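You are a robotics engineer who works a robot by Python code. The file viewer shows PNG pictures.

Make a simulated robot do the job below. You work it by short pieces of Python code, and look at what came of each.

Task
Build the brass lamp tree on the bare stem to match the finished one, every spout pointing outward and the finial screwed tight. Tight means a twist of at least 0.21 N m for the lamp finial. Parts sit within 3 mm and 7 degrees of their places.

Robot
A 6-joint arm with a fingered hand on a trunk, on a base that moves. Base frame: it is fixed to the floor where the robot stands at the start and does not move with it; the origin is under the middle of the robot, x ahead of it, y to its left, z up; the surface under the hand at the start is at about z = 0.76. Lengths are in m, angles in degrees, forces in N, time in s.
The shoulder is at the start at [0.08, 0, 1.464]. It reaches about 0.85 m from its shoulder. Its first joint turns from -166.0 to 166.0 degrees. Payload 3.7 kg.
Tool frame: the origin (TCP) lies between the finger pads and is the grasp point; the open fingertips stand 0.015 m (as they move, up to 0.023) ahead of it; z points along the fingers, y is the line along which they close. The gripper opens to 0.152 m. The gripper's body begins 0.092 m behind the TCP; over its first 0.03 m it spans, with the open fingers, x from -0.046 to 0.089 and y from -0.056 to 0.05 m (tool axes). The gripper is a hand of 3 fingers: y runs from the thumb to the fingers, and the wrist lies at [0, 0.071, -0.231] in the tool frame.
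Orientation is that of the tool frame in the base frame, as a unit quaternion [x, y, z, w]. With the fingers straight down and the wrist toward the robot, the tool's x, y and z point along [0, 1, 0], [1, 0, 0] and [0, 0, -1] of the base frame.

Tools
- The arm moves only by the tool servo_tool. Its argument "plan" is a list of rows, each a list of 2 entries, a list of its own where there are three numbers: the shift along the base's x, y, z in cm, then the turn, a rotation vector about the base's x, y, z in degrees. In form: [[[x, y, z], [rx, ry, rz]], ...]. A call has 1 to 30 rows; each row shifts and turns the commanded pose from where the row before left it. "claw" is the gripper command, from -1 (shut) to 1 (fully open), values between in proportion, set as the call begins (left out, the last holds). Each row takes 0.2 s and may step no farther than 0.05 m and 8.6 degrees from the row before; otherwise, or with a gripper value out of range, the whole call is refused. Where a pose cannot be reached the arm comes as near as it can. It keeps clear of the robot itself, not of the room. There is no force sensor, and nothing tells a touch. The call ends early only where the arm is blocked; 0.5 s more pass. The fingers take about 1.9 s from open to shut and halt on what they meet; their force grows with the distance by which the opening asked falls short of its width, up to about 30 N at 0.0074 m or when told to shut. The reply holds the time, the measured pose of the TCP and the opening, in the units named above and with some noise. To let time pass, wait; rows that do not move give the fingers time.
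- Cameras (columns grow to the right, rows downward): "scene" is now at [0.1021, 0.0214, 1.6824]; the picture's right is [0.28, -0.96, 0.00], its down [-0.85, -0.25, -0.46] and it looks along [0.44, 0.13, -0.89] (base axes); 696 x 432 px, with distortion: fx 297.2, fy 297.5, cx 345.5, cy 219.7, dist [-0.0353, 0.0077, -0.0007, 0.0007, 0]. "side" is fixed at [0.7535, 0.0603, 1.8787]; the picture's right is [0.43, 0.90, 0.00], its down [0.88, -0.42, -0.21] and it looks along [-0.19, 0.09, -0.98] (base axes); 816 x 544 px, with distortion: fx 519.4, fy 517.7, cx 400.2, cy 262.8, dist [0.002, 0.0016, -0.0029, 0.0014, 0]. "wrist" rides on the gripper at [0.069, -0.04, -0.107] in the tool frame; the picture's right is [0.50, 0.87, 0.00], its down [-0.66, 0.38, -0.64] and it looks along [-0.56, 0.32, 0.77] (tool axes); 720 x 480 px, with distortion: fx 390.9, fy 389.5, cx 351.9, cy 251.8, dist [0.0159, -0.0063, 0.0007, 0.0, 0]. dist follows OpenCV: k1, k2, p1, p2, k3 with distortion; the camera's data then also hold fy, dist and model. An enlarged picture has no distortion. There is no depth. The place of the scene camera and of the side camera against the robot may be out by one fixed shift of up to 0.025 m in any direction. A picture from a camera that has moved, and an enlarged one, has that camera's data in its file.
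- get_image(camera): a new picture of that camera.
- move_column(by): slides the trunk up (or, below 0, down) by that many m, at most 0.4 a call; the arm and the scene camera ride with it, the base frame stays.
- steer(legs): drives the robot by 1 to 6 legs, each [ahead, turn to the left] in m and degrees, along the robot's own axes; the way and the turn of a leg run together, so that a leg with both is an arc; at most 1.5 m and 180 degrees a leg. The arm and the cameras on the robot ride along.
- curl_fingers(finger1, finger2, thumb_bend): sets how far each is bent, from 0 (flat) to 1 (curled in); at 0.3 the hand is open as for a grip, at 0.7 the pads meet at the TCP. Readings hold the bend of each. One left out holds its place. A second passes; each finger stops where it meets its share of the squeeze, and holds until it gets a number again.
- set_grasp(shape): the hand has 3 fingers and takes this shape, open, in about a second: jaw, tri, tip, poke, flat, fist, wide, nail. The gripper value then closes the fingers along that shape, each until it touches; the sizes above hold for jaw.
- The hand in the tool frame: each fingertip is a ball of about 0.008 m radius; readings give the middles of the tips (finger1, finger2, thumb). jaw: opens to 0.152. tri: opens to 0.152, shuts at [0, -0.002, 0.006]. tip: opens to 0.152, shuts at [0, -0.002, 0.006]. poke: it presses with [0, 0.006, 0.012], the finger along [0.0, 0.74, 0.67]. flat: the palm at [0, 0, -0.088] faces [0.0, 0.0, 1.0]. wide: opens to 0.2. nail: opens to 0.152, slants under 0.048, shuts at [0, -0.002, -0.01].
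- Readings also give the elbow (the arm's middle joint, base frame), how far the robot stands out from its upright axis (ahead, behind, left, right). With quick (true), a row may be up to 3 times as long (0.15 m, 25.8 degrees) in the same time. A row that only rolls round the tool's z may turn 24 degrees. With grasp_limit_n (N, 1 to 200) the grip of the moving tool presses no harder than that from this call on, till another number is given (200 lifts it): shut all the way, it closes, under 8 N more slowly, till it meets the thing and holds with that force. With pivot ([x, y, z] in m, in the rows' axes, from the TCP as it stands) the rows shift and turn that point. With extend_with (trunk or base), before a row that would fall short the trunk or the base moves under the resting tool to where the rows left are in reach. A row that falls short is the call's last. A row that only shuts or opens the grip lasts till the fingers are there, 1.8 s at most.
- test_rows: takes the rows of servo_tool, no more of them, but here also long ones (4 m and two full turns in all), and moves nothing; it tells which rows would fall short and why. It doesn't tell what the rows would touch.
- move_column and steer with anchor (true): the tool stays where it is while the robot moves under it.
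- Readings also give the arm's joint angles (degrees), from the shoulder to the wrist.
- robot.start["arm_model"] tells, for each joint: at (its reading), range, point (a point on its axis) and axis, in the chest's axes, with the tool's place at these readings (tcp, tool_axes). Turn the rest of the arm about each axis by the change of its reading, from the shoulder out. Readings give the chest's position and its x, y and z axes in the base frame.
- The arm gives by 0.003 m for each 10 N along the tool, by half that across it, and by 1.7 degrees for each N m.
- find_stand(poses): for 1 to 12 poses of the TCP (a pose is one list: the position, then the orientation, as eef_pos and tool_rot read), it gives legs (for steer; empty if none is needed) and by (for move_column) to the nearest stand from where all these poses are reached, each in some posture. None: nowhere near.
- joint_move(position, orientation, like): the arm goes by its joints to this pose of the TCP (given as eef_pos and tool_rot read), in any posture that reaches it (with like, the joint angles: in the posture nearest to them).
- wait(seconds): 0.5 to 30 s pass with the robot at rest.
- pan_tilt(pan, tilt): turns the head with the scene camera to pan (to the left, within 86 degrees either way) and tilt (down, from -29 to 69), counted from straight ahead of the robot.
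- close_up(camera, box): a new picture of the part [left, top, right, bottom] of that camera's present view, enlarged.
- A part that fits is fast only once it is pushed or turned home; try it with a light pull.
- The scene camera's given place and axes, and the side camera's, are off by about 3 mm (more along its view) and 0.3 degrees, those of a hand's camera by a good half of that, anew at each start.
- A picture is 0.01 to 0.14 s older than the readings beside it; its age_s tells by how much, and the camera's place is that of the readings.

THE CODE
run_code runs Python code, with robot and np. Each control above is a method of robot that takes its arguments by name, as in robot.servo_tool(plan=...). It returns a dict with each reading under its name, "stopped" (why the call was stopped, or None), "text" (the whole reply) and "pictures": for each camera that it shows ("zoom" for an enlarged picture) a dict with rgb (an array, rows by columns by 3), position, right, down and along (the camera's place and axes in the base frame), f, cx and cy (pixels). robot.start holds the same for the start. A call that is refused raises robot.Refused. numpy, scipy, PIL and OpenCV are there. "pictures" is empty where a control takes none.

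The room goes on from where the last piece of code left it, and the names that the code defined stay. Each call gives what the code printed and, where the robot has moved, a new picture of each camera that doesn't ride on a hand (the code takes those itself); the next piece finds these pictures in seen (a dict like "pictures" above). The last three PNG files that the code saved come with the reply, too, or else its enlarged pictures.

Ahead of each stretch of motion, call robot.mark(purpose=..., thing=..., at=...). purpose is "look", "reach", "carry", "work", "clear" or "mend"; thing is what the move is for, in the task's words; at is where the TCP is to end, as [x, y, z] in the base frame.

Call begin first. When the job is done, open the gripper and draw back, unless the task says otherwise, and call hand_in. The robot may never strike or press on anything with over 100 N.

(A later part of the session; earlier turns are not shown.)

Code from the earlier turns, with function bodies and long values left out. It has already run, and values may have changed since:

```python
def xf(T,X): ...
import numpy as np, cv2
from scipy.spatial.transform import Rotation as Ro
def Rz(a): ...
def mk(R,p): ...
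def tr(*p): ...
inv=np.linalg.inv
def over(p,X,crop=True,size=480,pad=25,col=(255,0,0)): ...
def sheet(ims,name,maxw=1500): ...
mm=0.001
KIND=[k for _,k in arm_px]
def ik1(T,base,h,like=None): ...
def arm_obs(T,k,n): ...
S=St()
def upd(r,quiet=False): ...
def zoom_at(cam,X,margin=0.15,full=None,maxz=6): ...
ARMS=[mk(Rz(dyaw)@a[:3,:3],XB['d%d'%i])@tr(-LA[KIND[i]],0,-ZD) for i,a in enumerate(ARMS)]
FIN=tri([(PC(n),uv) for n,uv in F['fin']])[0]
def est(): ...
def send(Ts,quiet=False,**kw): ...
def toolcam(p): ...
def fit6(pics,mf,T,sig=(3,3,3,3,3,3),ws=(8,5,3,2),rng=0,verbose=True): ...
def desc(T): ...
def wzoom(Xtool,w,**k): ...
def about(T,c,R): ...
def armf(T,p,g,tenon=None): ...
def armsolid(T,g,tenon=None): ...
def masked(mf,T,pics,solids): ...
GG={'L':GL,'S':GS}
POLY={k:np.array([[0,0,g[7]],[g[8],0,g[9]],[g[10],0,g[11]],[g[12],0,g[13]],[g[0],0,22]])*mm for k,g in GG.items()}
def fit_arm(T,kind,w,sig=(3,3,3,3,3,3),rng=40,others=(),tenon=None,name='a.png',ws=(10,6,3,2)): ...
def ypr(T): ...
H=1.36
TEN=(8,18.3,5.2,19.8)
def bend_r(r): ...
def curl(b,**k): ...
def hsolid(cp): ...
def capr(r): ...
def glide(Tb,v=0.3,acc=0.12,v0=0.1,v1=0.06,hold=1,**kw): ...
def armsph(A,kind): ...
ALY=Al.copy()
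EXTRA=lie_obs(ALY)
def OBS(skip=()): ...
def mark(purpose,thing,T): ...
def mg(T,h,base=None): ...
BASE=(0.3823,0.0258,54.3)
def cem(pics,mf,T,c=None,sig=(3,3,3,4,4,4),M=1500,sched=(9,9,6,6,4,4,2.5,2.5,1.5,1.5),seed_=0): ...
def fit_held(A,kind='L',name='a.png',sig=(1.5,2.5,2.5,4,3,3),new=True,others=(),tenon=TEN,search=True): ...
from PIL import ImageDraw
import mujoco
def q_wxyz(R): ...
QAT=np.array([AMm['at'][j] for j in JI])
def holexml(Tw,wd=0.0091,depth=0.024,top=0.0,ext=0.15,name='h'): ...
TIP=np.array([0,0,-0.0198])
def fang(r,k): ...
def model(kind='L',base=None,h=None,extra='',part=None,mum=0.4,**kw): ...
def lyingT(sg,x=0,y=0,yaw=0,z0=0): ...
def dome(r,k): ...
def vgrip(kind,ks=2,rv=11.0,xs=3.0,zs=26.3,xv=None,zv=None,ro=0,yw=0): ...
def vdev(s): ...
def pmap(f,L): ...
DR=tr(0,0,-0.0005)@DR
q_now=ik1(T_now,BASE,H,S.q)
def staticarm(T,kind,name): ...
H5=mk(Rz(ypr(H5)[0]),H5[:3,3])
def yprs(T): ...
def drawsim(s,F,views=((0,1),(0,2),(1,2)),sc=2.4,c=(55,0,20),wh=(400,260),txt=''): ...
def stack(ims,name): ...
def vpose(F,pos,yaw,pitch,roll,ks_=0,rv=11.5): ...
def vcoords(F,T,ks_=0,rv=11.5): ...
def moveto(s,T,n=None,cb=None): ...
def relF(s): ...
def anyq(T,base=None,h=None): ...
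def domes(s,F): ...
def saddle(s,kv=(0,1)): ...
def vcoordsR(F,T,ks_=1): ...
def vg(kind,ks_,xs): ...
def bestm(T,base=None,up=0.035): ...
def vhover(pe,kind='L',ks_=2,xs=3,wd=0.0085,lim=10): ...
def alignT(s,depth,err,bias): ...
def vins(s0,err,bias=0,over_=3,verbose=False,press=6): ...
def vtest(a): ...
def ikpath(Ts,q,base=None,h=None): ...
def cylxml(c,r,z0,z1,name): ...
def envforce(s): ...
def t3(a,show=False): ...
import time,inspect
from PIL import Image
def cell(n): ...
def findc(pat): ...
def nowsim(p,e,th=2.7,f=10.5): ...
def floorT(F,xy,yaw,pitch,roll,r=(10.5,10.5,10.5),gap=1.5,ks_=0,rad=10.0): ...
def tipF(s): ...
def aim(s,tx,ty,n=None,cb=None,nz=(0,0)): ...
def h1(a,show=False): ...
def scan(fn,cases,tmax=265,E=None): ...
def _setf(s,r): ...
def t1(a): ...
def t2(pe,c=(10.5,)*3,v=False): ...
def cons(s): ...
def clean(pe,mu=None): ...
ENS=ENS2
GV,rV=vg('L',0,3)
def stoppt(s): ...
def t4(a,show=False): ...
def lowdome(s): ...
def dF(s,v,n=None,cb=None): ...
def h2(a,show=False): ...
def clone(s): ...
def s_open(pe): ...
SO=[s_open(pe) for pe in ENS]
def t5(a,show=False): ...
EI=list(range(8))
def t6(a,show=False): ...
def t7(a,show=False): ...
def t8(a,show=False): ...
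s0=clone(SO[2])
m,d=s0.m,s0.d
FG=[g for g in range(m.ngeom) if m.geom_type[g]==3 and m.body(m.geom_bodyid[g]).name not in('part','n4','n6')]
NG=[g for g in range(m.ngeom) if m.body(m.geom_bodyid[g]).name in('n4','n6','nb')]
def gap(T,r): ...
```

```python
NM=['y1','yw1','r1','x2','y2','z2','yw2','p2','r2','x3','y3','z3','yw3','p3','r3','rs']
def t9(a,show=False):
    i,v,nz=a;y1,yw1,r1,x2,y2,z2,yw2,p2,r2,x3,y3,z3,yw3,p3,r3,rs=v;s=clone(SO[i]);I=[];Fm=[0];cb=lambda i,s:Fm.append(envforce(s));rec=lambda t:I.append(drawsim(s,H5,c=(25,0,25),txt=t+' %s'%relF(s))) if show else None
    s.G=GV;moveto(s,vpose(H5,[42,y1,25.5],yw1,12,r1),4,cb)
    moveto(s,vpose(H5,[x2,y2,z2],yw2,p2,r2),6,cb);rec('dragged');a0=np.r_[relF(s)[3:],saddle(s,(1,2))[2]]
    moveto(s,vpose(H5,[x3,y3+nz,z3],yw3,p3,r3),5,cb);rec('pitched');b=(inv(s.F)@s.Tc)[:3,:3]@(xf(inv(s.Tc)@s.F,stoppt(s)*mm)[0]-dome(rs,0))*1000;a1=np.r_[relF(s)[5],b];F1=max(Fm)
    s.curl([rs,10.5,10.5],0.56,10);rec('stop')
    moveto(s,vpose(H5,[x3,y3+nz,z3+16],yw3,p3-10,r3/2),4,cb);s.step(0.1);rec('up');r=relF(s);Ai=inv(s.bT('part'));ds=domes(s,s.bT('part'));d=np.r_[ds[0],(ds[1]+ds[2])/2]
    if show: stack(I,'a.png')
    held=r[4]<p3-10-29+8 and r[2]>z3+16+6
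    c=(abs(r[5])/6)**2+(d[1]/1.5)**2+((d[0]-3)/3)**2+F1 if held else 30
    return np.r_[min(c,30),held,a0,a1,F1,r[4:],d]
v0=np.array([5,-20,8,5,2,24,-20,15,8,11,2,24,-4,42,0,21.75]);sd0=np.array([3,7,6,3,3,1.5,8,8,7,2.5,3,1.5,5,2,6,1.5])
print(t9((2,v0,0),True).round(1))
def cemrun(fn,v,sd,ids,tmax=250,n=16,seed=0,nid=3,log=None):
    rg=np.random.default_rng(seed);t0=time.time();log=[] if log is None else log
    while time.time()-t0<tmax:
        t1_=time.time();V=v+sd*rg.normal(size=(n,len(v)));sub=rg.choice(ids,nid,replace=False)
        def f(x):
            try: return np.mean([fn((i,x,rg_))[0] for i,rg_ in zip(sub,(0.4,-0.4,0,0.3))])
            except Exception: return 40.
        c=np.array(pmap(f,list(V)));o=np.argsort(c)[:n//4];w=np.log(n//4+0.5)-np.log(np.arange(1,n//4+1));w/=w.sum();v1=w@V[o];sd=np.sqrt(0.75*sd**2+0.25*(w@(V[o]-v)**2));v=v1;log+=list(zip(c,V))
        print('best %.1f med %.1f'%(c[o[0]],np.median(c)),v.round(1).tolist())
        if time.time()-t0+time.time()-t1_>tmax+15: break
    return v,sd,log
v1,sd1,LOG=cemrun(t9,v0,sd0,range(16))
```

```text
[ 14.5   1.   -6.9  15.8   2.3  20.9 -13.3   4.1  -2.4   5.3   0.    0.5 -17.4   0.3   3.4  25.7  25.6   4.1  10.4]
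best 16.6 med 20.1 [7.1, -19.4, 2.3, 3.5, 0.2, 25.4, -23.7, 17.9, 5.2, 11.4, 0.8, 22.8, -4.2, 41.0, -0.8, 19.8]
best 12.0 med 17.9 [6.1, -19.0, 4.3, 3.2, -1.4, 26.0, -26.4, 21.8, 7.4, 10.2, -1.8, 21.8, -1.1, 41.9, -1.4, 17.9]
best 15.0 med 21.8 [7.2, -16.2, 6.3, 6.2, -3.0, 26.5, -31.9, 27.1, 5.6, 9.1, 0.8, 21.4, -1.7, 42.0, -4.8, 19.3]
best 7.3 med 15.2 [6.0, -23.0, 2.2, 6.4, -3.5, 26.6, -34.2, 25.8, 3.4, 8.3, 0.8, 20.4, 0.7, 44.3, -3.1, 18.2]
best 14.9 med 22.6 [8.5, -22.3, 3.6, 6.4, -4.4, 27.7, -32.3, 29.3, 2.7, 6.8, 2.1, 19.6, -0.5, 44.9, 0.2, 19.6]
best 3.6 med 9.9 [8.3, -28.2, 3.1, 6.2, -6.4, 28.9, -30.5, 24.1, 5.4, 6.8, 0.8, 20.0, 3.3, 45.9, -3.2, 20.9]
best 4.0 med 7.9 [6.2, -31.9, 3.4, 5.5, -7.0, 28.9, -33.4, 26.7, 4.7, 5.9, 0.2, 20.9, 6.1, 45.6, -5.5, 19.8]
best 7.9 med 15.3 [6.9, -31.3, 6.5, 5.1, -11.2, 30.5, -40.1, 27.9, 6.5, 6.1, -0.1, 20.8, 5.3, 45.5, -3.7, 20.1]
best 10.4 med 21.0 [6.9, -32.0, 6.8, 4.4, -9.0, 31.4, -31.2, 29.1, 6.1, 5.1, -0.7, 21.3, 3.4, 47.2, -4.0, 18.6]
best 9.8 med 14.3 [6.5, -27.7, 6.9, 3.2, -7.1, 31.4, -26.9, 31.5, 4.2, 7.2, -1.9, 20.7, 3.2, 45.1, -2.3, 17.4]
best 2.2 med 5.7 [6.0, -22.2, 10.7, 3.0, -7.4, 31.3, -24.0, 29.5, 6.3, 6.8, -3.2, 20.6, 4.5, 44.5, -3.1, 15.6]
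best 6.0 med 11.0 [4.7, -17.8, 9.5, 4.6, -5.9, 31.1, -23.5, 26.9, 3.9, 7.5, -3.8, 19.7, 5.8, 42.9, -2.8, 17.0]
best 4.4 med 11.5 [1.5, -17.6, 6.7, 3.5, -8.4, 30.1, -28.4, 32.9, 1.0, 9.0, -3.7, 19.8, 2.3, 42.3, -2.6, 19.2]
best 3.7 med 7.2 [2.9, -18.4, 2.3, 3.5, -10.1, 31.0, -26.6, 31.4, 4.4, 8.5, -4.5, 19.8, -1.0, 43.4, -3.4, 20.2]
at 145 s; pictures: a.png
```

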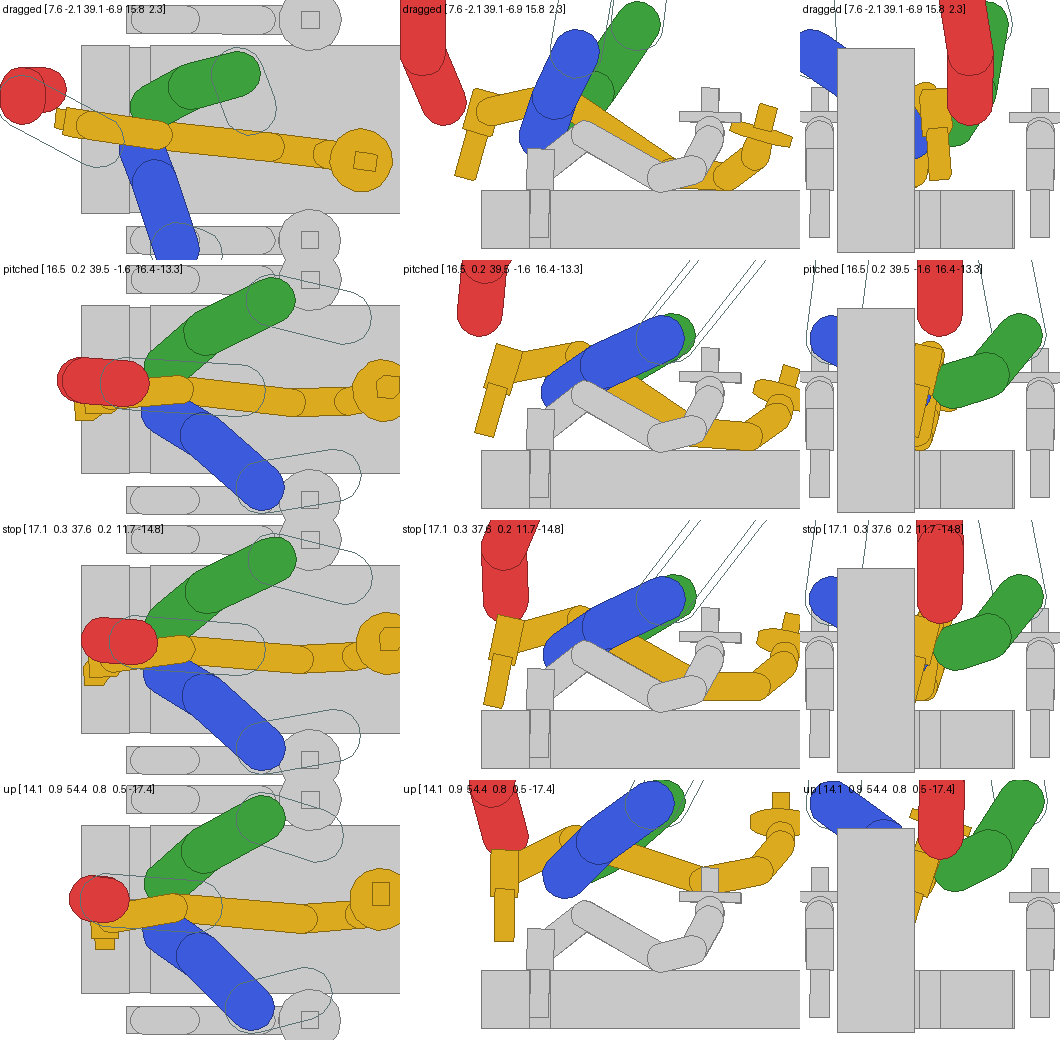

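```python
vb=np.array([4,-20,6,3.5,-8,31,-26,30,4,8,-3.5,20,2.5,43,-3,18.5])
R_=np.array(pmap(lambda i:t9((i,vb,0)),range(16)))
print('cost held | yaw pitch roll sad | roll b | F | pitch roll | stop xyz, V xyz')
for i,r in enumerate(R_): print('%.2f'%ENS[i][0]['mu'],r.round(1).tolist())
t9((2,vb,0),True)
```

```text
cost held | yaw pitch roll sad | roll b | F | pitch roll | stop xyz, V xyz
0.26 [0.3, 1.0, -6.2, 21.4, 20.1, 18.3, -13.1, -2.6, 4.8, 6.7, 0.0, 5.4, -0.6, 4.5, 0.1, 26.7, 28.8, -0.5, 13.9]
0.26 [5.4, 1.0, -5.6, 21.5, 19.0, 18.3, -14.2, -2.2, 2.0, 7.0, 0.0, 2.6, -5.4, 4.4, 3.1, 26.4, 28.5, 0.8, 12.6]
0.45 [4.0, 1.0, -4.9, 21.3, 12.4, 20.9, -12.3, -2.6, 1.9, 7.9, 0.0, 1.0, 1.1, 5.0, 2.8, 26.6, 28.0, -0.2, 12.1]
0.26 [0.6, 1.0, -3.8, 21.0, 23.2, 18.3, -8.4, -3.7, 3.9, 5.8, 0.0, 5.7, 0.7, 4.8, -0.7, 27.1, 28.9, -0.8, 14.1]
0.26 [8.6, 1.0, -7.3, 21.4, 10.2, 20.9, -12.5, -1.8, 0.8, 7.1, 0.0, 2.0, -6.8, 4.5, 4.0, 26.3, 28.4, 1.3, 12.4]
0.80 [13.7, 1.0, 0.2, 22.9, 4.0, 33.6, -18.6, 0.7, -1.9, 9.3, 0.0, -8.4, -11.5, 4.3, 4.7, 26.2, 24.4, 4.0, 9.0]
0.27 [7.6, 1.0, -3.3, 21.5, 17.5, 18.3, -15.3, -2.3, 1.7, 7.1, 0.0, 3.0, -4.3, 5.1, 3.9, 26.5, 28.3, 0.9, 12.6]
0.35 [9.2, 1.0, -8.9, 21.1, 4.6, 20.9, -8.3, -2.3, -1.6, 6.7, 0.0, 1.4, -6.5, 4.9, 4.1, 26.4, 28.2, 1.3, 12.0]
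0.27 [21.4, 1.0, -5.5, 20.5, 10.1, 20.9, -16.3, -1.9, 0.1, 7.7, 0.0, -2.0, -15.6, 5.4, 5.6, 26.6, 27.4, 3.4, 10.9]
0.28 [30.0, 0.0, 5.0, 24.6, 4.9, 20.9, -20.9, 4.3, -7.4, 11.9, 0.0, 29.5, -24.6, 5.4, 17.4, 12.1, 26.8, 8.9, 10.2]
0.45 [0.7, 1.0, -9.5, 21.3, 6.3, 20.9, -27.5, -0.8, 7.9, 7.4, 0.0, -1.0, 0.4, 3.2, 1.2, 26.3, 27.0, -0.7, 11.3]
0.28 [10.1, 1.0, -2.7, 21.6, 16.5, 18.3, -15.3, -2.2, 1.3, 7.6, 0.0, 1.9, -3.3, 5.5, 4.5, 26.5, 28.1, 0.9, 12.3]
0.24 [0.3, 1.0, -5.9, 21.3, 20.6, 18.3, -13.5, -2.7, 4.6, 6.6, 0.0, 5.4, -1.2, 4.5, 0.2, 26.8, 28.8, -0.4, 14.0]
0.80 [18.1, 1.0, 0.7, 22.2, -10.8, 38.5, -26.5, -1.0, 0.5, 4.5, 0.0, 3.0, -18.2, 3.8, 4.4, 25.9, 27.1, 3.9, 11.5]
0.45 [4.0, 1.0, -4.9, 21.3, 12.4, 20.9, -12.3, -2.6, 1.9, 7.9, 0.0, 1.0, 1.1, 5.0, 2.8, 26.6, 28.0, -0.2, 12.1]
0.35 [1.0, 1.0, -6.1, 20.9, 17.9, 18.3, -10.0, -3.6, 5.1, 6.3, 0.0, 5.5, 3.4, 4.5, -0.9, 26.8, 28.7, -1.3, 13.8]
at 145 s; pictures: a.png
```

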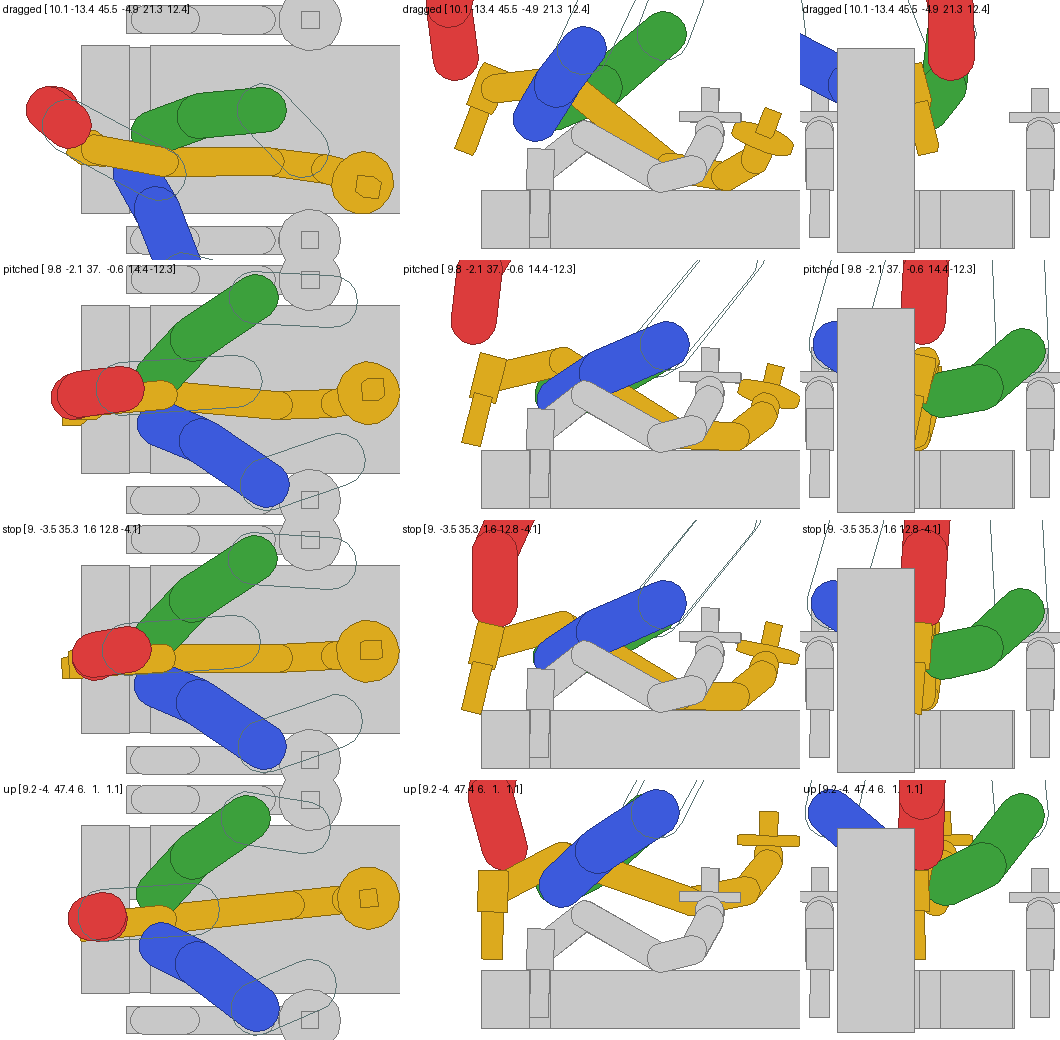

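```python
T3=vpose(H5,vb[9:12],*vb[12:15]);mark('mend','long arm',T3)
curl([bend_r(38),bend_r(10.5),bend_r(10.5)])
def predA(sims):
    As=[s.A() for s in sims];return mk(Ro.from_matrix([a[:3,:3] for a in As]).mean().as_matrix(),np.median([a[:3,3] for a in As],0))
def look(A,F=None,sig=(2.5,2.5,2.5,6,4,4),kind='L',**k):
    A=fit_held(A,kind,sig=sig,name=None,**k);w=toolcam(S.w);sheet(S.ims+[over(w,armf(A,w,GG[kind],TEN)[0],crop=False,size=400)],'a.png',maxw=1250)
    if F is not None: print('in F',yprs(inv(F)@S.cmd@A),'tip',(xf(inv(F)@S.cmd@A,TIP)[0]*1000).round(1),'sd',S.sd.round(1))
    return A
A=look(predA([SO[i] for i in(2,3,6,7,10)]),H5,sig=(3,3,3,10,5,5))
```

```text
t=146.4 stop: None pos [0.6903, -0.1342, 0.8106] q [110.9, 11.0, 64.9, 31.5, -101.2, 22.3] h 1.4597 w 0.0268 bend [0.55, 0.67, 0.7] r [36.9, 13.9, 9.1] z [6.2, 7.1, 6.7]
[[0.0323, 0.0179, 0.0062], [-0.012, 0.007, 0.0071], [0.0, -0.0091, 0.0067]]
  fit ['67/161 med 0.56', '43/200 med 0.80']
tube (y,z) at x=-15,0,15: [-13.02, -14.53] [-16.42, -25.73] [-19.83, -36.93] hump x -3.7 tenon end [ 37.82 -10.54   8.02]
in F [ 57.7 -10.4  42.8  10.1  35.8  21.1] tip [ 8.7 -3.2 26.9] sd [0.2 0.1 0.2 0.3 0.1 0.1]
at 146 s; pictures: scene, side, a.png
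```

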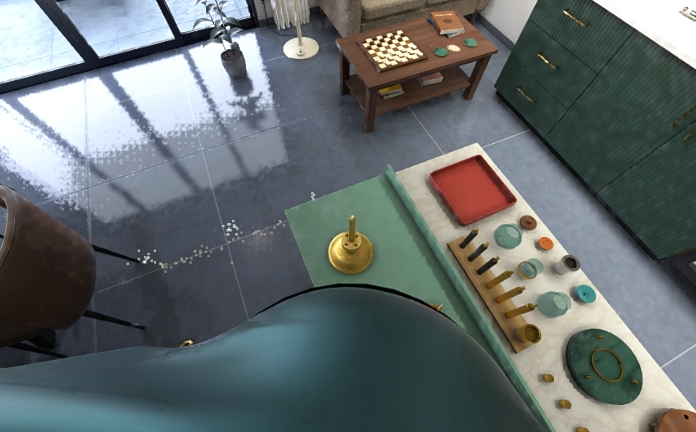

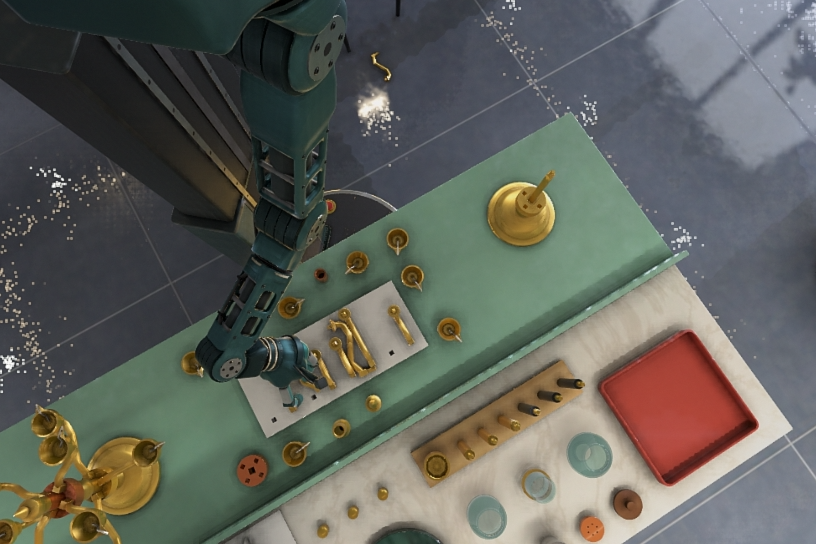

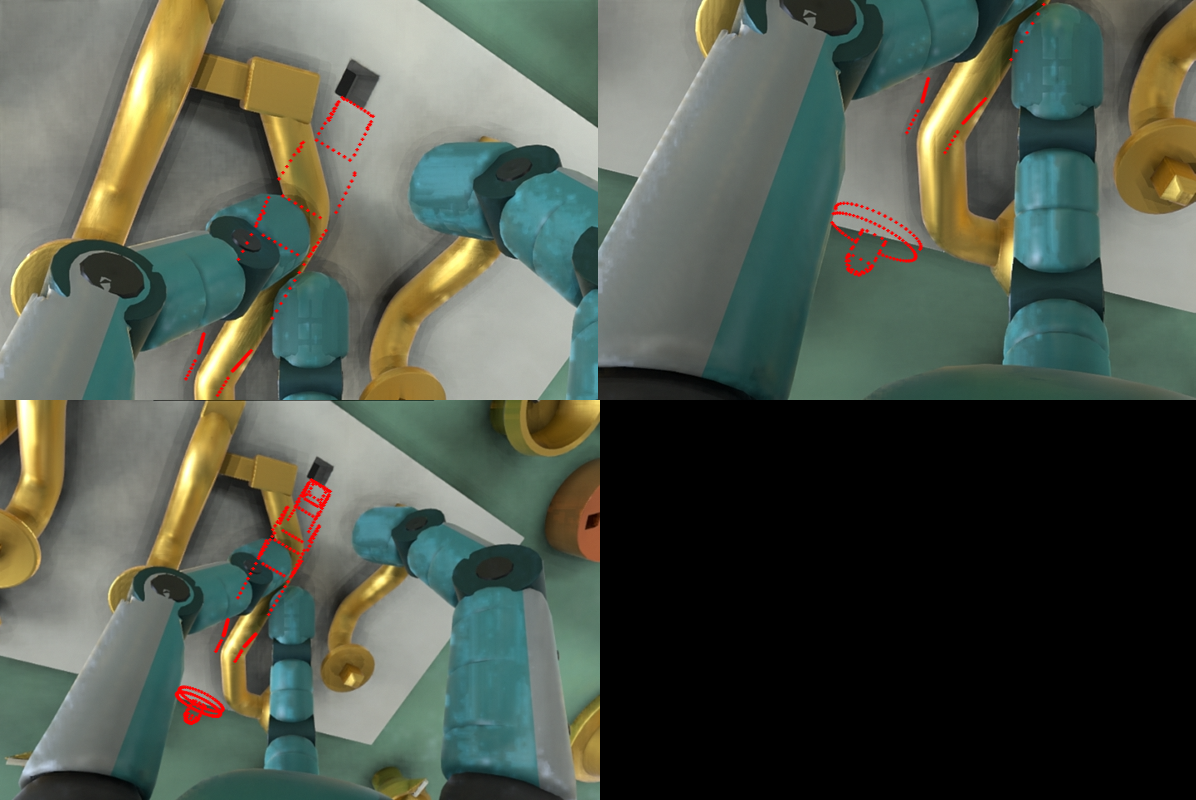

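```python
Tup=tr(0,0,0.05)@S.cmd;mark('mend','long arm',Tup)
glide(Tup,v=0.3,v0=0.08,v1=0.1,grasp_limit_n=10)
w=robot.get_image(camera='wrist')['pictures']['wrist'];Image.fromarray(w['rgb']).save('w.png')
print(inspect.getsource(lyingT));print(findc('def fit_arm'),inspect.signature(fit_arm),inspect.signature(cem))
```

```text
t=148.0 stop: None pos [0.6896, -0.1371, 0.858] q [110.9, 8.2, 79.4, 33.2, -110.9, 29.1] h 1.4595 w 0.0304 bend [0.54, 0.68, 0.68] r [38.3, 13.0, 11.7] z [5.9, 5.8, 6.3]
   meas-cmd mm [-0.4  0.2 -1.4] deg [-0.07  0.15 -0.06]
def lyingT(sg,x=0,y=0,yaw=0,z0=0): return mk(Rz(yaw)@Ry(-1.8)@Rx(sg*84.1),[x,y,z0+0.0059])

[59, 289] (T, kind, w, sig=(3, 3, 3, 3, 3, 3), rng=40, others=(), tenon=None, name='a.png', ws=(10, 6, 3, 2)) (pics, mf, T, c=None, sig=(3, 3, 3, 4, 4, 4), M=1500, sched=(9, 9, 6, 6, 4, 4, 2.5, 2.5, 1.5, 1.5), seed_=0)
at 148 s; pictures: scene, side, w.png
```

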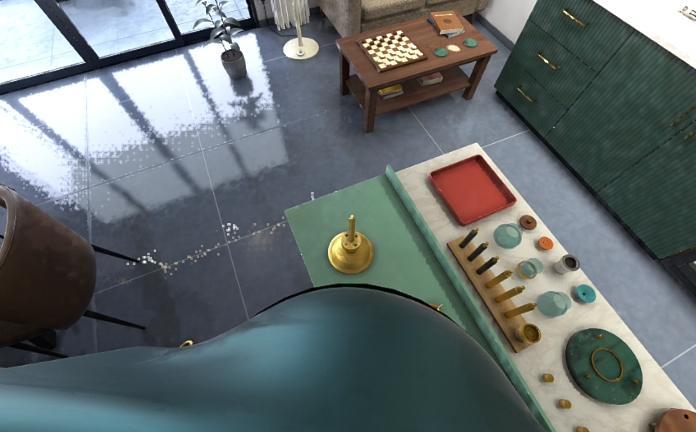

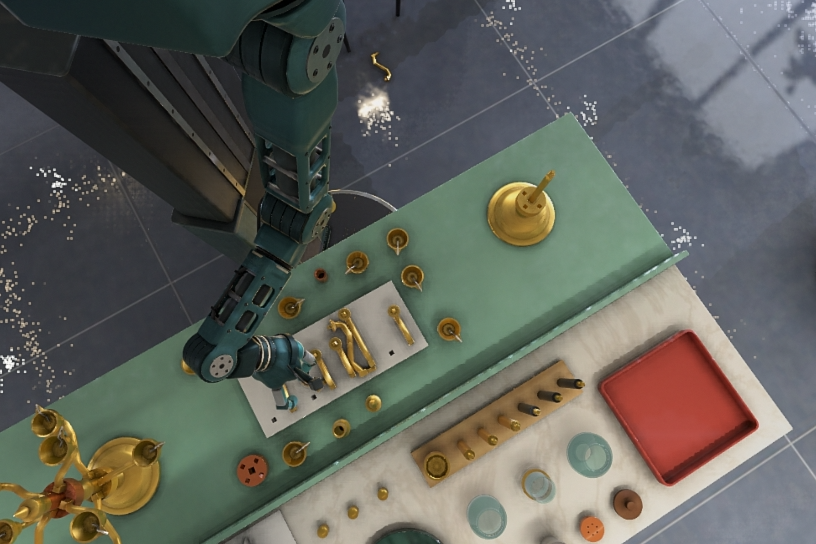

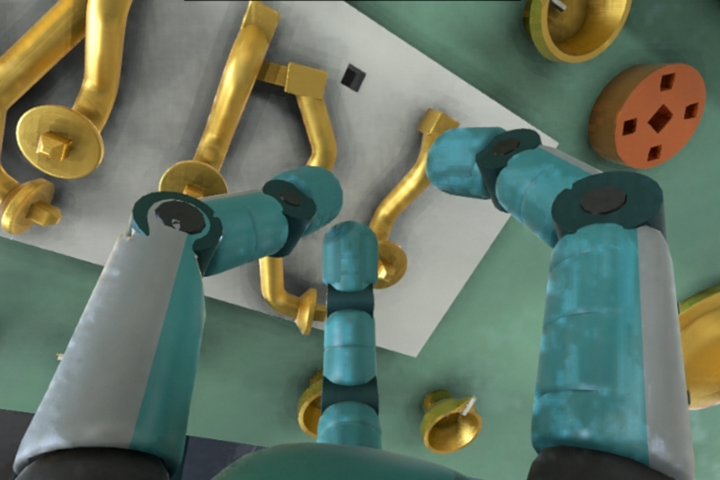

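```python
def lyfit(F,x0,sg,kind='L',sig=(5,5,6),others=(),name='a.png',w=None):
    """pose (x,y,yaw in F) of an arm that lies on its side"""
    w=w or robot.get_image(camera='wrist')['pictures']['wrist'];Ti=inv(S.cmd);g=GG[kind];A=Ti@F@lyingT(sg,x0[0]*mm,x0[1]*mm,x0[2])
    zz=[wzoom(xf(A,np.array([[-15,0,-28],[-15,0,30],[g[0]+22,0,50],[g[0]+22,0,-10]])*mm),w)]
    hs=hsolid(capr(np.clip(S.rt*1000,6.5,84)));m0=lambda T,p:armf(T,p,g,TEN);sol_=lambda T:[armsolid(T,g,TEN),hs]+[armsolid(Ti@DR@ARMS[j],GG[KIND[j]]) for j in others]
    return A,zz,m0,sol_
A,zz,m0,sol_=lyfit(H5,(14,-17,0),-1,others=(4,6),w=w)
A1=cem(zz,masked(m0,A,zz,sol_(A)),A,c=xf(A,[0.05,0,0.015])[0],sig=(4,4,2,2,2,4))
for ws in((6,3),(3,2)): mf=masked(m0,A1,zz,sol_(A1));A1,sd=fit6(zz,mf,A1,sig=(2,2,2,2,2,2),ws=ws)
sheet([over(zz[0],m0(A,zz[0])[0],crop=False,size=450),over(zz[0],mf(A1,zz[0])[0],crop=False,size=450)],'a.png');X=inv(H5)@S.cmd@A1;print(X[:3,3]*1000,ypr(X),sd)
```

```text
fit ['177/190 med 0.33']
  fit ['173/192 med 0.36']
[ 12.5149 -27.0363   9.8903] [ 14.1   0.5 -83.4] [0.072  1.0106 0.0948 0.535  0.0672 0.512 ]
at 148 s; pictures: a.png
```

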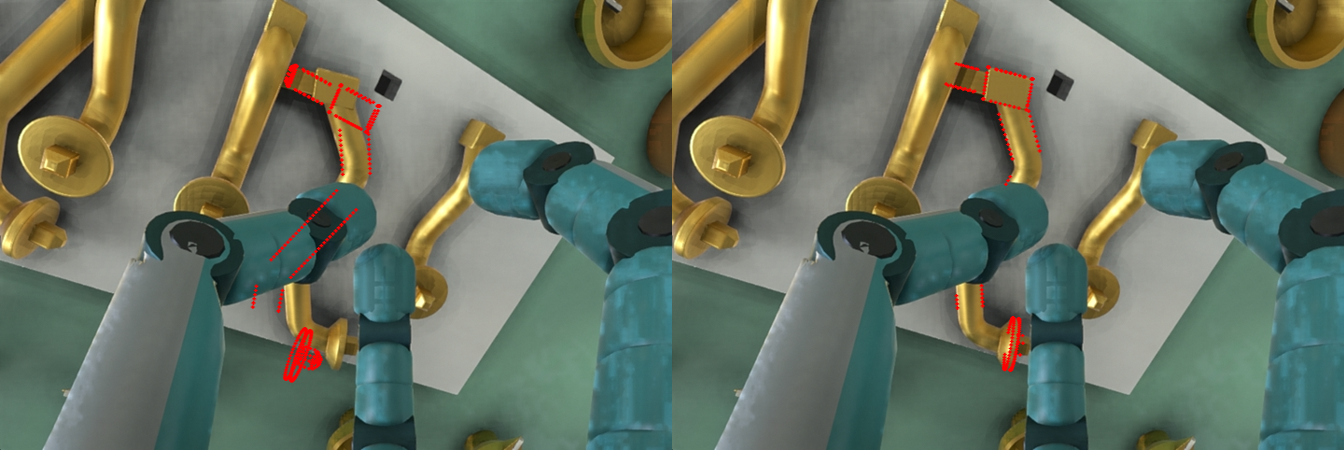

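```python
AL5=H5@lyingT(-1,0.0135,-0.027,14.1)
Th=vpose(H5,[62,-5,95],-30,0,0);Th=mk(Th[:3,:3],Th[:3,3]);print(mg(Th,H),mg(tr(0,0,-0.07)@Th,H))
mark('mend','long arm',Th);glide(Th,v=0.4)
r=robot.set_grasp(shape='nail');upd(r);print(S.tips.round(4).tolist(),r['text'][:600])
r=send([S.cmd]*7,claw=-0.40);print(S.tips.round(4).tolist())
w=robot.get_image(camera='wrist')['pictures']['wrist'];Image.fromarray(w['rgb']).save('w.png')
r=robot.close_up(camera='wrist',box=[200,90,500,290]);Image.fromarray(r['pictures']['zoom']['rgb']).save('z1.png')
```

```text
-8 7
t=148.9 stop: None pos [0.687, -0.135, 0.8688] q [107.9, 10.5, 79.8, 31.0, -115.0, 35.9] h 1.4595 w 0.0304 bend [0.54, 0.68, 0.68] r [38.3, 13.0, 11.7] z [5.9, 5.8, 6.3]
   meas-cmd mm [  6.4  -5.1 -20.3] deg [ -1.77 -12.01  -0.56]
t=149.8 stop: None pos [0.6867, -0.1346, 0.8687] q [108.0, 10.4, 79.7, 31.0, -115.0, 35.8] h 1.4595 w 0.1444 bend [0.3, 0.31, 0.32] r [84.5, 82.9, 85.6] z [6.6, 6.8, 6.0]
[[0.0733, 0.0421, 0.0066], [-0.0724, 0.0403, 0.0068], [0.0003, -0.0856, 0.006]] clock: 149.8
eef_pos: [0.6867, -0.1346, 0.8687]
tool_rot: [0.994, 0.029, 0.105, 0.019]
width: 0.1444
shape: nail
bend: [0.3, 0.31, 0.32]
fingertips: [[0.0733, 0.0421, 0.0066], [-0.0724, 0.0403, 0.0068], [0.0003, -0.0856, 0.006]]
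joint angles: [108.0, 10.4, 0.0, 79.7, 31.0, -115.0, 35.8]
elbow: [0.4888, 0.013, 1.1321]
trunk travel left (down, up): [-0.82, 0.02]
robot x, y, heading: [0.3797, 0.0245, 54.2]
stands out: [0.268, 0.268, 0.304, 0.435]
chest position: [0.3826, 0.0251, 1.4595]
chest axes: [[0.5838, 0.8119, 0.0], [-0.8119, 0.5838, 0.0], [0.0, 0.0, 1.0]]
head pan, tilt: [16.4, 62.6]
t=153.3 stop: None pos [0.6868, -0.1347, 0.8687] q [108.0, 10.4, 79.7, 31.0, -115.0, 35.8] h 1.4595 w 0.0441 bend [0.63, 0.63, 0.5] r [31.0, 30.7, 30.7] z [-9.9, -10.5, -10.1]
   meas-cmd mm [  6.2  -4.8 -20.4] deg [ -1.77 -12.12  -0.56]
[[0.027, 0.0152, -0.0099], [-0.0267, 0.0151, -0.0105], [0.0007, -0.0307, -0.0101]]
at 153 s; pictures: scene, side, w.png, z1.png
```

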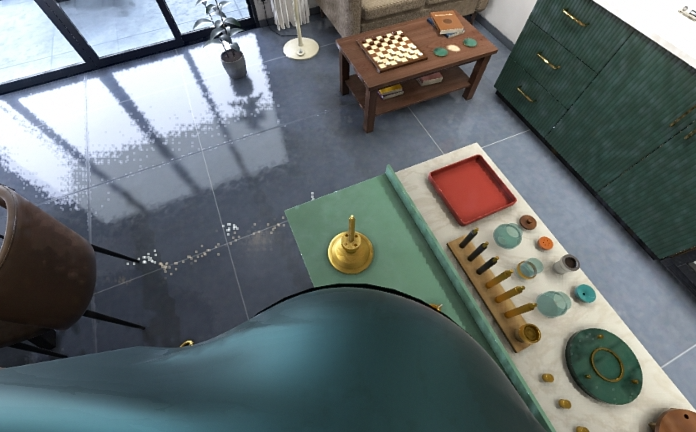

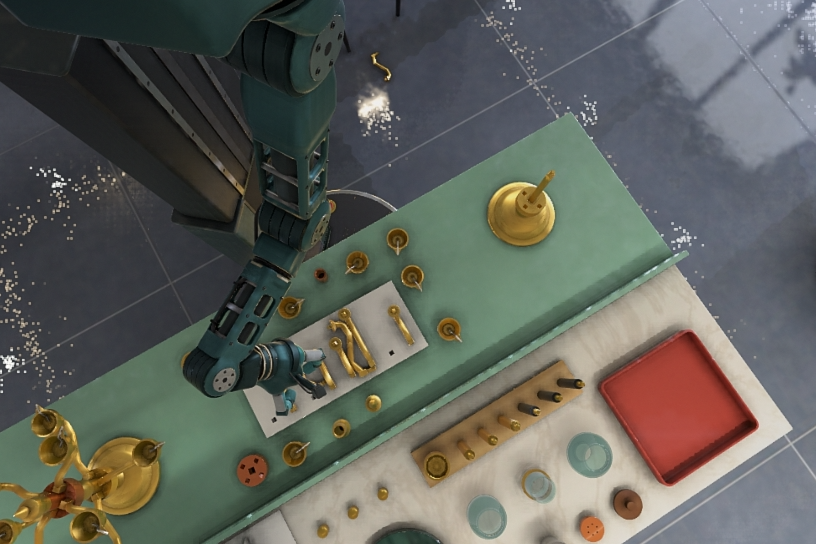

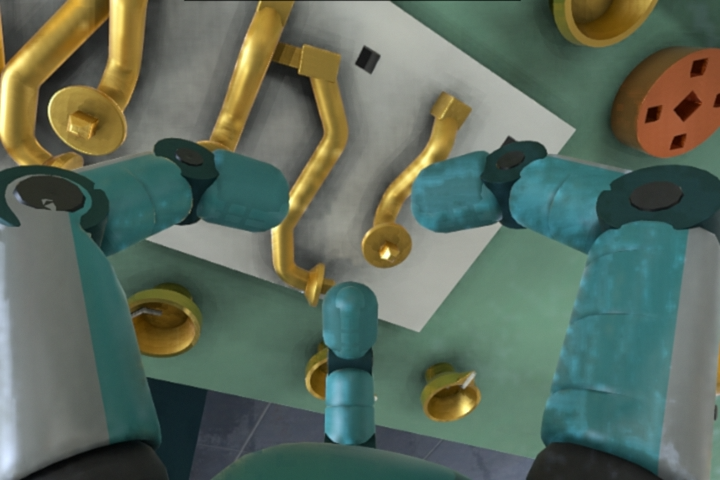

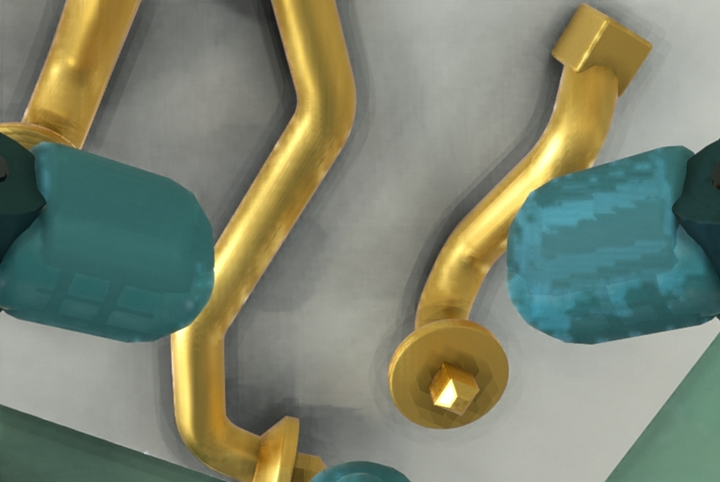

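```python
S.cmd=est();print(desc(S.cmd))
zs=zoom_at('side',xf(inv(DR)@H5,[[-0.04,-0.26,0],[0.15,-0.26,0],[-0.04,0.12,0],[0.15,0.12,0]]),margin=0.05);Image.fromarray(zs['rgb']).save('z2.png')
def topmap(F,items,name='b.png',xr=(-120,260),yr=(-330,170),sc=2.2,extra=None):
    im=Image.new('RGB',(int((yr[1]-yr[0])*sc),int((xr[1]-xr[0])*sc)),'white');dr=ImageDraw.Draw(im);P2=lambda X:((X[1]-yr[0])*sc,(X[0]-xr[0])*sc);Fi=inv(F)
    for x in range(-100,260,50): dr.line([P2((x,yr[0])),P2((x,yr[1]))],fill=(235,235,235));dr.text(P2((x,yr[0])),str(x),fill='black')
    for y in range(-300,170,50): dr.line([P2((xr[0],y)),P2((xr[1],y))],fill=(235,235,235));dr.text(P2((xr[0],y)),str(y),fill='black')
    for sp,col in items:
        X=xf(Fi,sp[:,:3])*1000
        for x,r_ in zip(X,sp[:,3]*1000): u=P2(x);dr.ellipse([u[0]-r_*sc,u[1]-r_*sc,u[0]+r_*sc,u[1]+r_*sc],outline=col)
    if extra: extra(dr,P2)
    im.save(name)
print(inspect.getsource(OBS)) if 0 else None
print(type(OBS()),[ (k,type(v)) for k,v in (OBS().items() if isinstance(OBS(),dict) else [])][:30]);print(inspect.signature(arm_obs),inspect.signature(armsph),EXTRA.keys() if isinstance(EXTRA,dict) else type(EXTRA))
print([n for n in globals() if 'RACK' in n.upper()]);X=inv(H5)@DR@ALY;print(X[:3,3]*1000,ypr(X))
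```

```text
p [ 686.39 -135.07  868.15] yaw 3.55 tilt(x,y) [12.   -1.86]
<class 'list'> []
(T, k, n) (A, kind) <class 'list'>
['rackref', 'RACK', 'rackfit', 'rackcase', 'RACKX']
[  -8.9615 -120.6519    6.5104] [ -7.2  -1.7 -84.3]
at 153 s; pictures: z2.png
```

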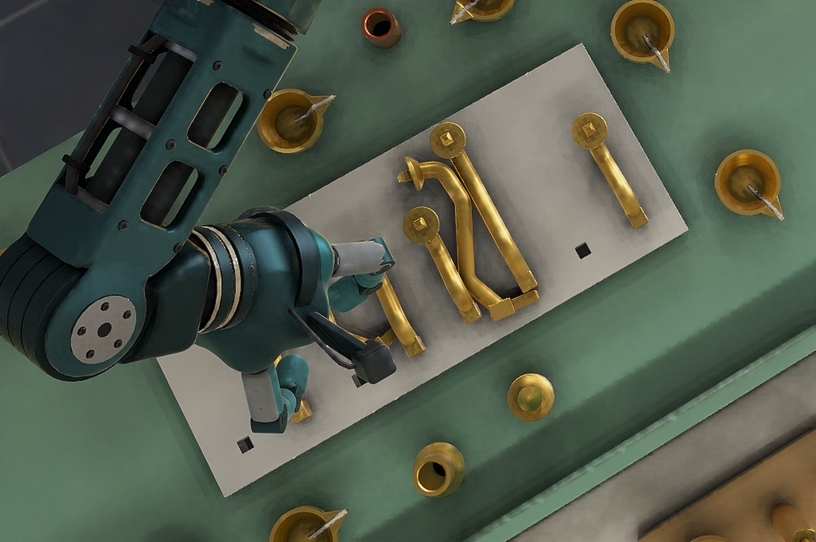

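```python
H2=DR@ARMS[2];H2=mk(Rz(ypr(H2)[0]),H2[:3,3]);print(desc(H5),desc(H2),desc(DR@ARMS[2]))
RACK2=holexml(H2,top=-0.0003,ext=0.132).replace('conaffinity="3"','conaffinity="11"')+staticarm(DR@ARMS[3],'S','n3')+staticarm(DR@ALY,'L','n7')+staticarm(DR@ARMS[0],'S','n0')+cylxml(xf(DR,FIN)[0],0.016,0.76,0.824,'nf')
class Gap:
    def __init__(s,extra,Aw,kind='L'):
        s.m=m=model(kind,extra=extra,**ENS[2][0]);s.d=d=mujoco.MjData(m);d.qpos[18:21]=Aw[:3,3];d.qpos[21:25]=q_wxyz(Aw[:3,:3]);nm=[m.body(b).name for b in m.geom_bodyid]
        s.FG=[g for g in range(m.ngeom) if m.geom_type[g]==3 and (nm[g]=='' or nm[g][0]=='d')];s.G={}
        for g,n in enumerate(nm):
            if n and n[0] in 'nhp': s.G.setdefault(n,[]).append(g)
    def __call__(s,T,r,names=None,Aw=None):
        m,d=s.m,s.d;d.qpos[:6]=np.radians(anyq(T)-QAT);d.qpos[6:18]=np.concatenate([fang(r[k]*mm,k) for k in range(3)])
        if Aw is not None: d.qpos[18:21]=Aw[:3,3];d.qpos[21:25]=q_wxyz(Aw[:3,:3])
        mujoco.mj_kinematics(m,d)
        return {n:round(min(mujoco.mj_geomDistance(m,d,a,b,0.03,None) for a in s.FG for b in G_)*1000,1) for n,G_ in s.G.items() if names is None or n in names}
g2=Gap(RACK2,H2)
for ks_ in(2,0):
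  print('stop',ks_)
  for p,yw,ro in((10,0,0),(20,0,0),(29,0,0),(20,0,8),(29,0,8),(29,0,15),(29,8,0),(29,-8,0)):
    T=vpose(H2,[29,0,12.5],yw,p,ro,ks_);r=np.full(3,19.);r[ks_]=32;r2=np.full(3,9.5);r2[ks_]=22
    print((p,yw,ro),mg(T,H),'open',g2(T,r,('n3','n7','h','part')),'closed',g2(T,r2,('n3','n7','h')),'up8',g2(vpose(H2,[31,0,20],yw,p+4,ro,ks_),r2,('n3',)))
```

```text
p [ 736.82 -127.41  786.17] yaw -176.10 tilt(x,y) [ 0. -0.] p [727.68  10.25 786.97] yaw -176.00 tilt(x,y) [ 0. -0.] p [727.68  10.25 786.97] yaw -175.98 tilt(x,y) [-0.39 -0.22]
stop 2
(10, 0, 0) 49 open {'part': -2.6, 'h': 2.6, 'n3': 3.2, 'n7': -5.0} closed {'h': 3.5, 'n3': 8.8, 'n7': 1.5} up8 {'n3': 10.9}
(20, 0, 0) 47 open {'part': 1.6, 'h': 2.0, 'n3': -1.1, 'n7': -6.5} closed {'h': 3.6, 'n3': 3.0, 'n7': -0.0} up8 {'n3': 4.5}
(29, 0, 0) 46 open {'part': 5.7, 'h': 1.4, 'n3': -7.7, 'n7': -8.0} closed {'h': 3.7, 'n3': -4.4, 'n7': -1.7} up8 {'n3': -2.1}
(20, 0, 8) 45 open {'part': 1.5, 'h': -0.5, 'n3': 2.9, 'n7': -3.5} closed {'h': 2.3, 'n3': 8.0, 'n7': 2.9} up8 {'n3': 9.9}
(29, 0, 8) 44 open {'part': 4.7, 'h': -1.1, 'n3': -2.4, 'n7': -4.8} closed {'h': 2.4, 'n3': 1.1, 'n7': 1.3} up8 {'n3': 4.1}
(29, 0, 15) 42 open {'part': 3.6, 'h': -3.2, 'n3': 1.8, 'n7': -2.2} closed {'h': 1.2, 'n3': 6.7, 'n7': 3.8} up8 {'n3': 9.1}
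(29, 8, 0) 49 open {'part': 4.7, 'h': 1.4, 'n3': -2.9, 'n7': -7.8} closed {'h': 3.7, 'n3': 0.2, 'n7': -1.7} up8 {'n3': -0.3}
(29, -8, 0) 44 open {'part': 4.8, 'h': 1.4, 'n3': -7.8, 'n7': -7.9} closed {'h': 3.7, 'n3': -2.9, 'n7': -1.6} up8 {'n3': 0.5}
stop 0
(10, 0, 0) 7 open {'part': -3.6, 'h': 2.2, 'n3': 2.8, 'n7': -5.4} closed {'h': 3.0, 'n3': 8.5, 'n7': 1.1} up8 {'n3': 10.7}
(20, 0, 0) 12 open {'part': 0.3, 'h': 1.6, 'n3': -1.2, 'n7': -6.8} closed {'h': 3.2, 'n3': 2.9, 'n7': -0.4} up8 {'n3': 4.3}
(29, 0, 0) 17 open {'part': 5.4, 'h': 1.1, 'n3': -7.8, 'n7': -8.3} closed {'h': 3.4, 'n3': -4.5, 'n7': -2.1} up8 {'n3': -2.4}
(20, 0, 8) 18 open {'part': 0.2, 'h': -0.4, 'n3': 2.8, 'n7': -3.8} closed {'h': 2.4, 'n3': 7.8, 'n7': 2.5} up8 {'n3': 9.7}
(29, 0, 8) 24 open {'part': 5.1, 'h': -1.0, 'n3': -2.4, 'n7': -5.1} closed {'h': 2.5, 'n3': 0.9, 'n7': 1.0} up8 {'n3': 3.8}
(29, 0, 15) 30 open {'part': 4.0, 'h': -3.1, 'n3': 1.7, 'n7': -2.4} closed {'h': 1.2, 'n3': 6.5, 'n7': 3.5} up8 {'n3': 8.9}
(29, 8, 0) 14 open {'part': 4.5, 'h': 1.1, 'n3': -2.9, 'n7': -8.1} closed {'h': 3.4, 'n3': 0.3, 'n7': -2.0} up8 {'n3': -0.3}
(29, -8, 0) 22 open {'part': 5.2, 'h': 1.1, 'n3': -8.0, 'n7': -8.2} closed {'h': 3.4, 'n3': -3.2, 'n7': -1.9} up8 {'n3': 0.1}
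at 153 s; pictures: none, as the robot has not moved
```

```python
def vgr(kind,ks_,xs=3,ro=0,dz=0,rv=9.5,xv=None,dzv=13.0):
    """cradle grip: tool in the arm's frame, rolled about the line from the stop dome to the hump; and the stop's radius"""
    Pp=POLY[kind]*1000;zs=26.3 if xs<5 else 26.3+(xs-2.5)*(0.54 if kind=='L' else 0.82)
    G,r=vgrip(kind,ks_,xs=xs,zs=zs,rv=rv,zv=Pp[1,2]-dzv,xv=xv);u=Pp[1]-[xs,0,zs];u/=np.linalg.norm(u)
    return tr(0,0,dz*mm)@about(G,POLY[kind][1],Ro.from_rotvec(u*ro,degrees=True).as_matrix()),r[ks_]
for ro in(8,12,16):
  for dz in(2,4):
    G,rs=vgr('L',2,3,ro,dz);T=H2@G
    print(ro,dz,rs,vcoords(H2,T,2),[g2(T,r,('n3','n7','h','part')) for r in([18,22,rs],[22,18,rs],[9.5,9.5,rs])])
print(xf(inv(H2)@T,[dome(18,0),dome(18,1)])*1000)
```

```text
8 2 23.0 [30.4  1.8 12.2 -0.8 29.3  8. ] [{'part': 1.0, 'h': -2.4, 'n3': -4.1, 'n7': -5.7}, {'part': 1.0, 'h': -1.0, 'n3': -5.8, 'n7': -8.2}, {'part': -1.9, 'h': 2.1, 'n3': -0.8, 'n7': -0.2}]
8 4 23.0 [30.4  1.8 14.2 -0.8 29.3  8. ] [{'part': 2.8, 'h': -0.4, 'n3': -2.8, 'n7': -4.0}, {'part': 2.8, 'h': 1.0, 'n3': -4.5, 'n7': -6.5}, {'part': -3.3, 'h': 4.1, 'n3': 0.9, 'n7': 1.5}]
12 2 23.0 [30.4  2.8 12.4 -1.3 29.4 11.9] [{'part': 1.0, 'h': -3.6, 'n3': -1.9, 'n7': -4.7}, {'part': 1.0, 'h': -2.0, 'n3': -4.1, 'n7': -7.2}, {'part': -2.0, 'h': 1.6, 'n3': 2.1, 'n7': 0.8}]
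12 4 23.0 [30.4  2.8 14.4 -1.3 29.4 11.9] [{'part': 2.8, 'h': -1.6, 'n3': -0.7, 'n7': -3.0}, {'part': 2.8, 'h': 0.0, 'n3': -2.8, 'n7': -5.6}, {'part': -3.5, 'h': 3.6, 'n3': 3.8, 'n7': 2.4}]
16 2 23.0 [30.5  3.6 12.6 -1.7 29.5 15.9] [{'part': 1.0, 'h': -4.8, 'n3': -0.2, 'n7': -3.7}, {'part': 1.0, 'h': -2.9, 'n3': -2.4, 'n7': -6.2}, {'part': -2.2, 'h': 1.1, 'n3': 5.1, 'n7': 1.6}]
16 4 23.0 [30.5  3.6 14.6 -1.7 29.5 15.9] [{'part': 2.8, 'h': -2.8, 'n3': 1.1, 'n7': -2.2}, {'part': 2.7, 'h': -0.9, 'n3': -1.2, 'n7': -4.7}, {'part': -3.7, 'h': 3.1, 'n3': 6.5, 'n7': 3.2}]
[[ 33.7938  20.3743  17.7486]
 [ 32.8126 -12.3689   8.4111]]
at 153 s; pictures: none, as the robot has not moved
```

```python
from scipy.optimize import minimize
def gp(g,T,r):
    m,d=g.m,g.d;d.qpos[:6]=np.radians(anyq(T)-QAT);d.qpos[6:18]=np.concatenate([fang(r[k]*mm,k) for k in range(3)]);mujoco.mj_kinematics(m,d)
    return {n:min(mujoco.mj_geomDistance(m,d,a,b,0.03,None) for a in g.FG for b in G_)*1000 for n,G_ in g.G.items() if n in('n3','n7','h','part')}
def costA(x,pitch,v=False):
    T=vpose(H2,x[:3],x[3],pitch,x[4],2);r=[x[5],x[6],x[7]];c=[gp(g2,tr(0,0,u)@T,r) for u in(0,0.006,0.012)];c={n:min(a[n] for a in c) for n in c[0]}
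    dm=xf(inv(H2)@T,[dome(9.5,0),dome(9.5,1)])*1000;tz=np.interp(dm[:,0].mean(),POLY['L'][:,0]*1000,POLY['L'][:,2]*1000);dm2=xf(inv(H2)@T,[dome(15,0),dome(15,1)])*1000
    und=tz-dm2[:,2].max()
    if v: print({k:round(a,1) for k,a in c.items()},'under %.1f'%und,'closed mid',dm.mean(0).round(1))
    return -min(min(c.values()),1.6)*3-0.2*np.mean([min(a,3) for a in c.values()])+max(0,7.5-und)**2+0.2*max(0,abs(dm[:,1].mean())-1.5)**2+0.002*(x[3]**2+x[4]**2)+0.01*(x[0]-28)**2+0.001*(x[7]-23)**2
for pitch in(15,22,29):
    best=min((minimize(costA,np.array([x0,0,13,0,4,18,18,34.]),args=(pitch,),method='Nelder-Mead',options=dict(maxfev=500,initial_simplex=np.array([x0,0,13,0,4,18,18,34.])+np.r_[np.zeros((1,8)),np.diag([3,1.5,1.5,8,5,1.5,1.5,5])])) for x0 in(24,29)),key=lambda r:r.fun)
    print(pitch,best.x.round(1),round(best.fun,2));costA(best.x,pitch,True)
```

```text
15 [28.8 -0.4 14.  10.3  9.9 17.3 18.2 32.4] -2.18
{'part': 0.9, 'h': 1.0, 'n3': 6.2, 'n7': 0.9} under 7.1 closed mid [27.9 -0.6 14.3]
22 [28.2 -0.1 14.1  9.  10.5 16.6 18.1 33.5] -0.78
{'part': 0.5, 'h': 0.5, 'n3': 6.0, 'n7': 0.5} under 6.7 closed mid [27.3 -0.3 14.5]
29 [29.6 -1.6 14.3  8.2 13.8 18.2 16.  22.7] 0.01
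{'part': 0.4, 'h': 0.4, 'n3': 4.7, 'n7': 0.4} under 6.6 closed mid [28.7 -1.9 14.8]
at 153 s; pictures: none, as the robot has not moved
```

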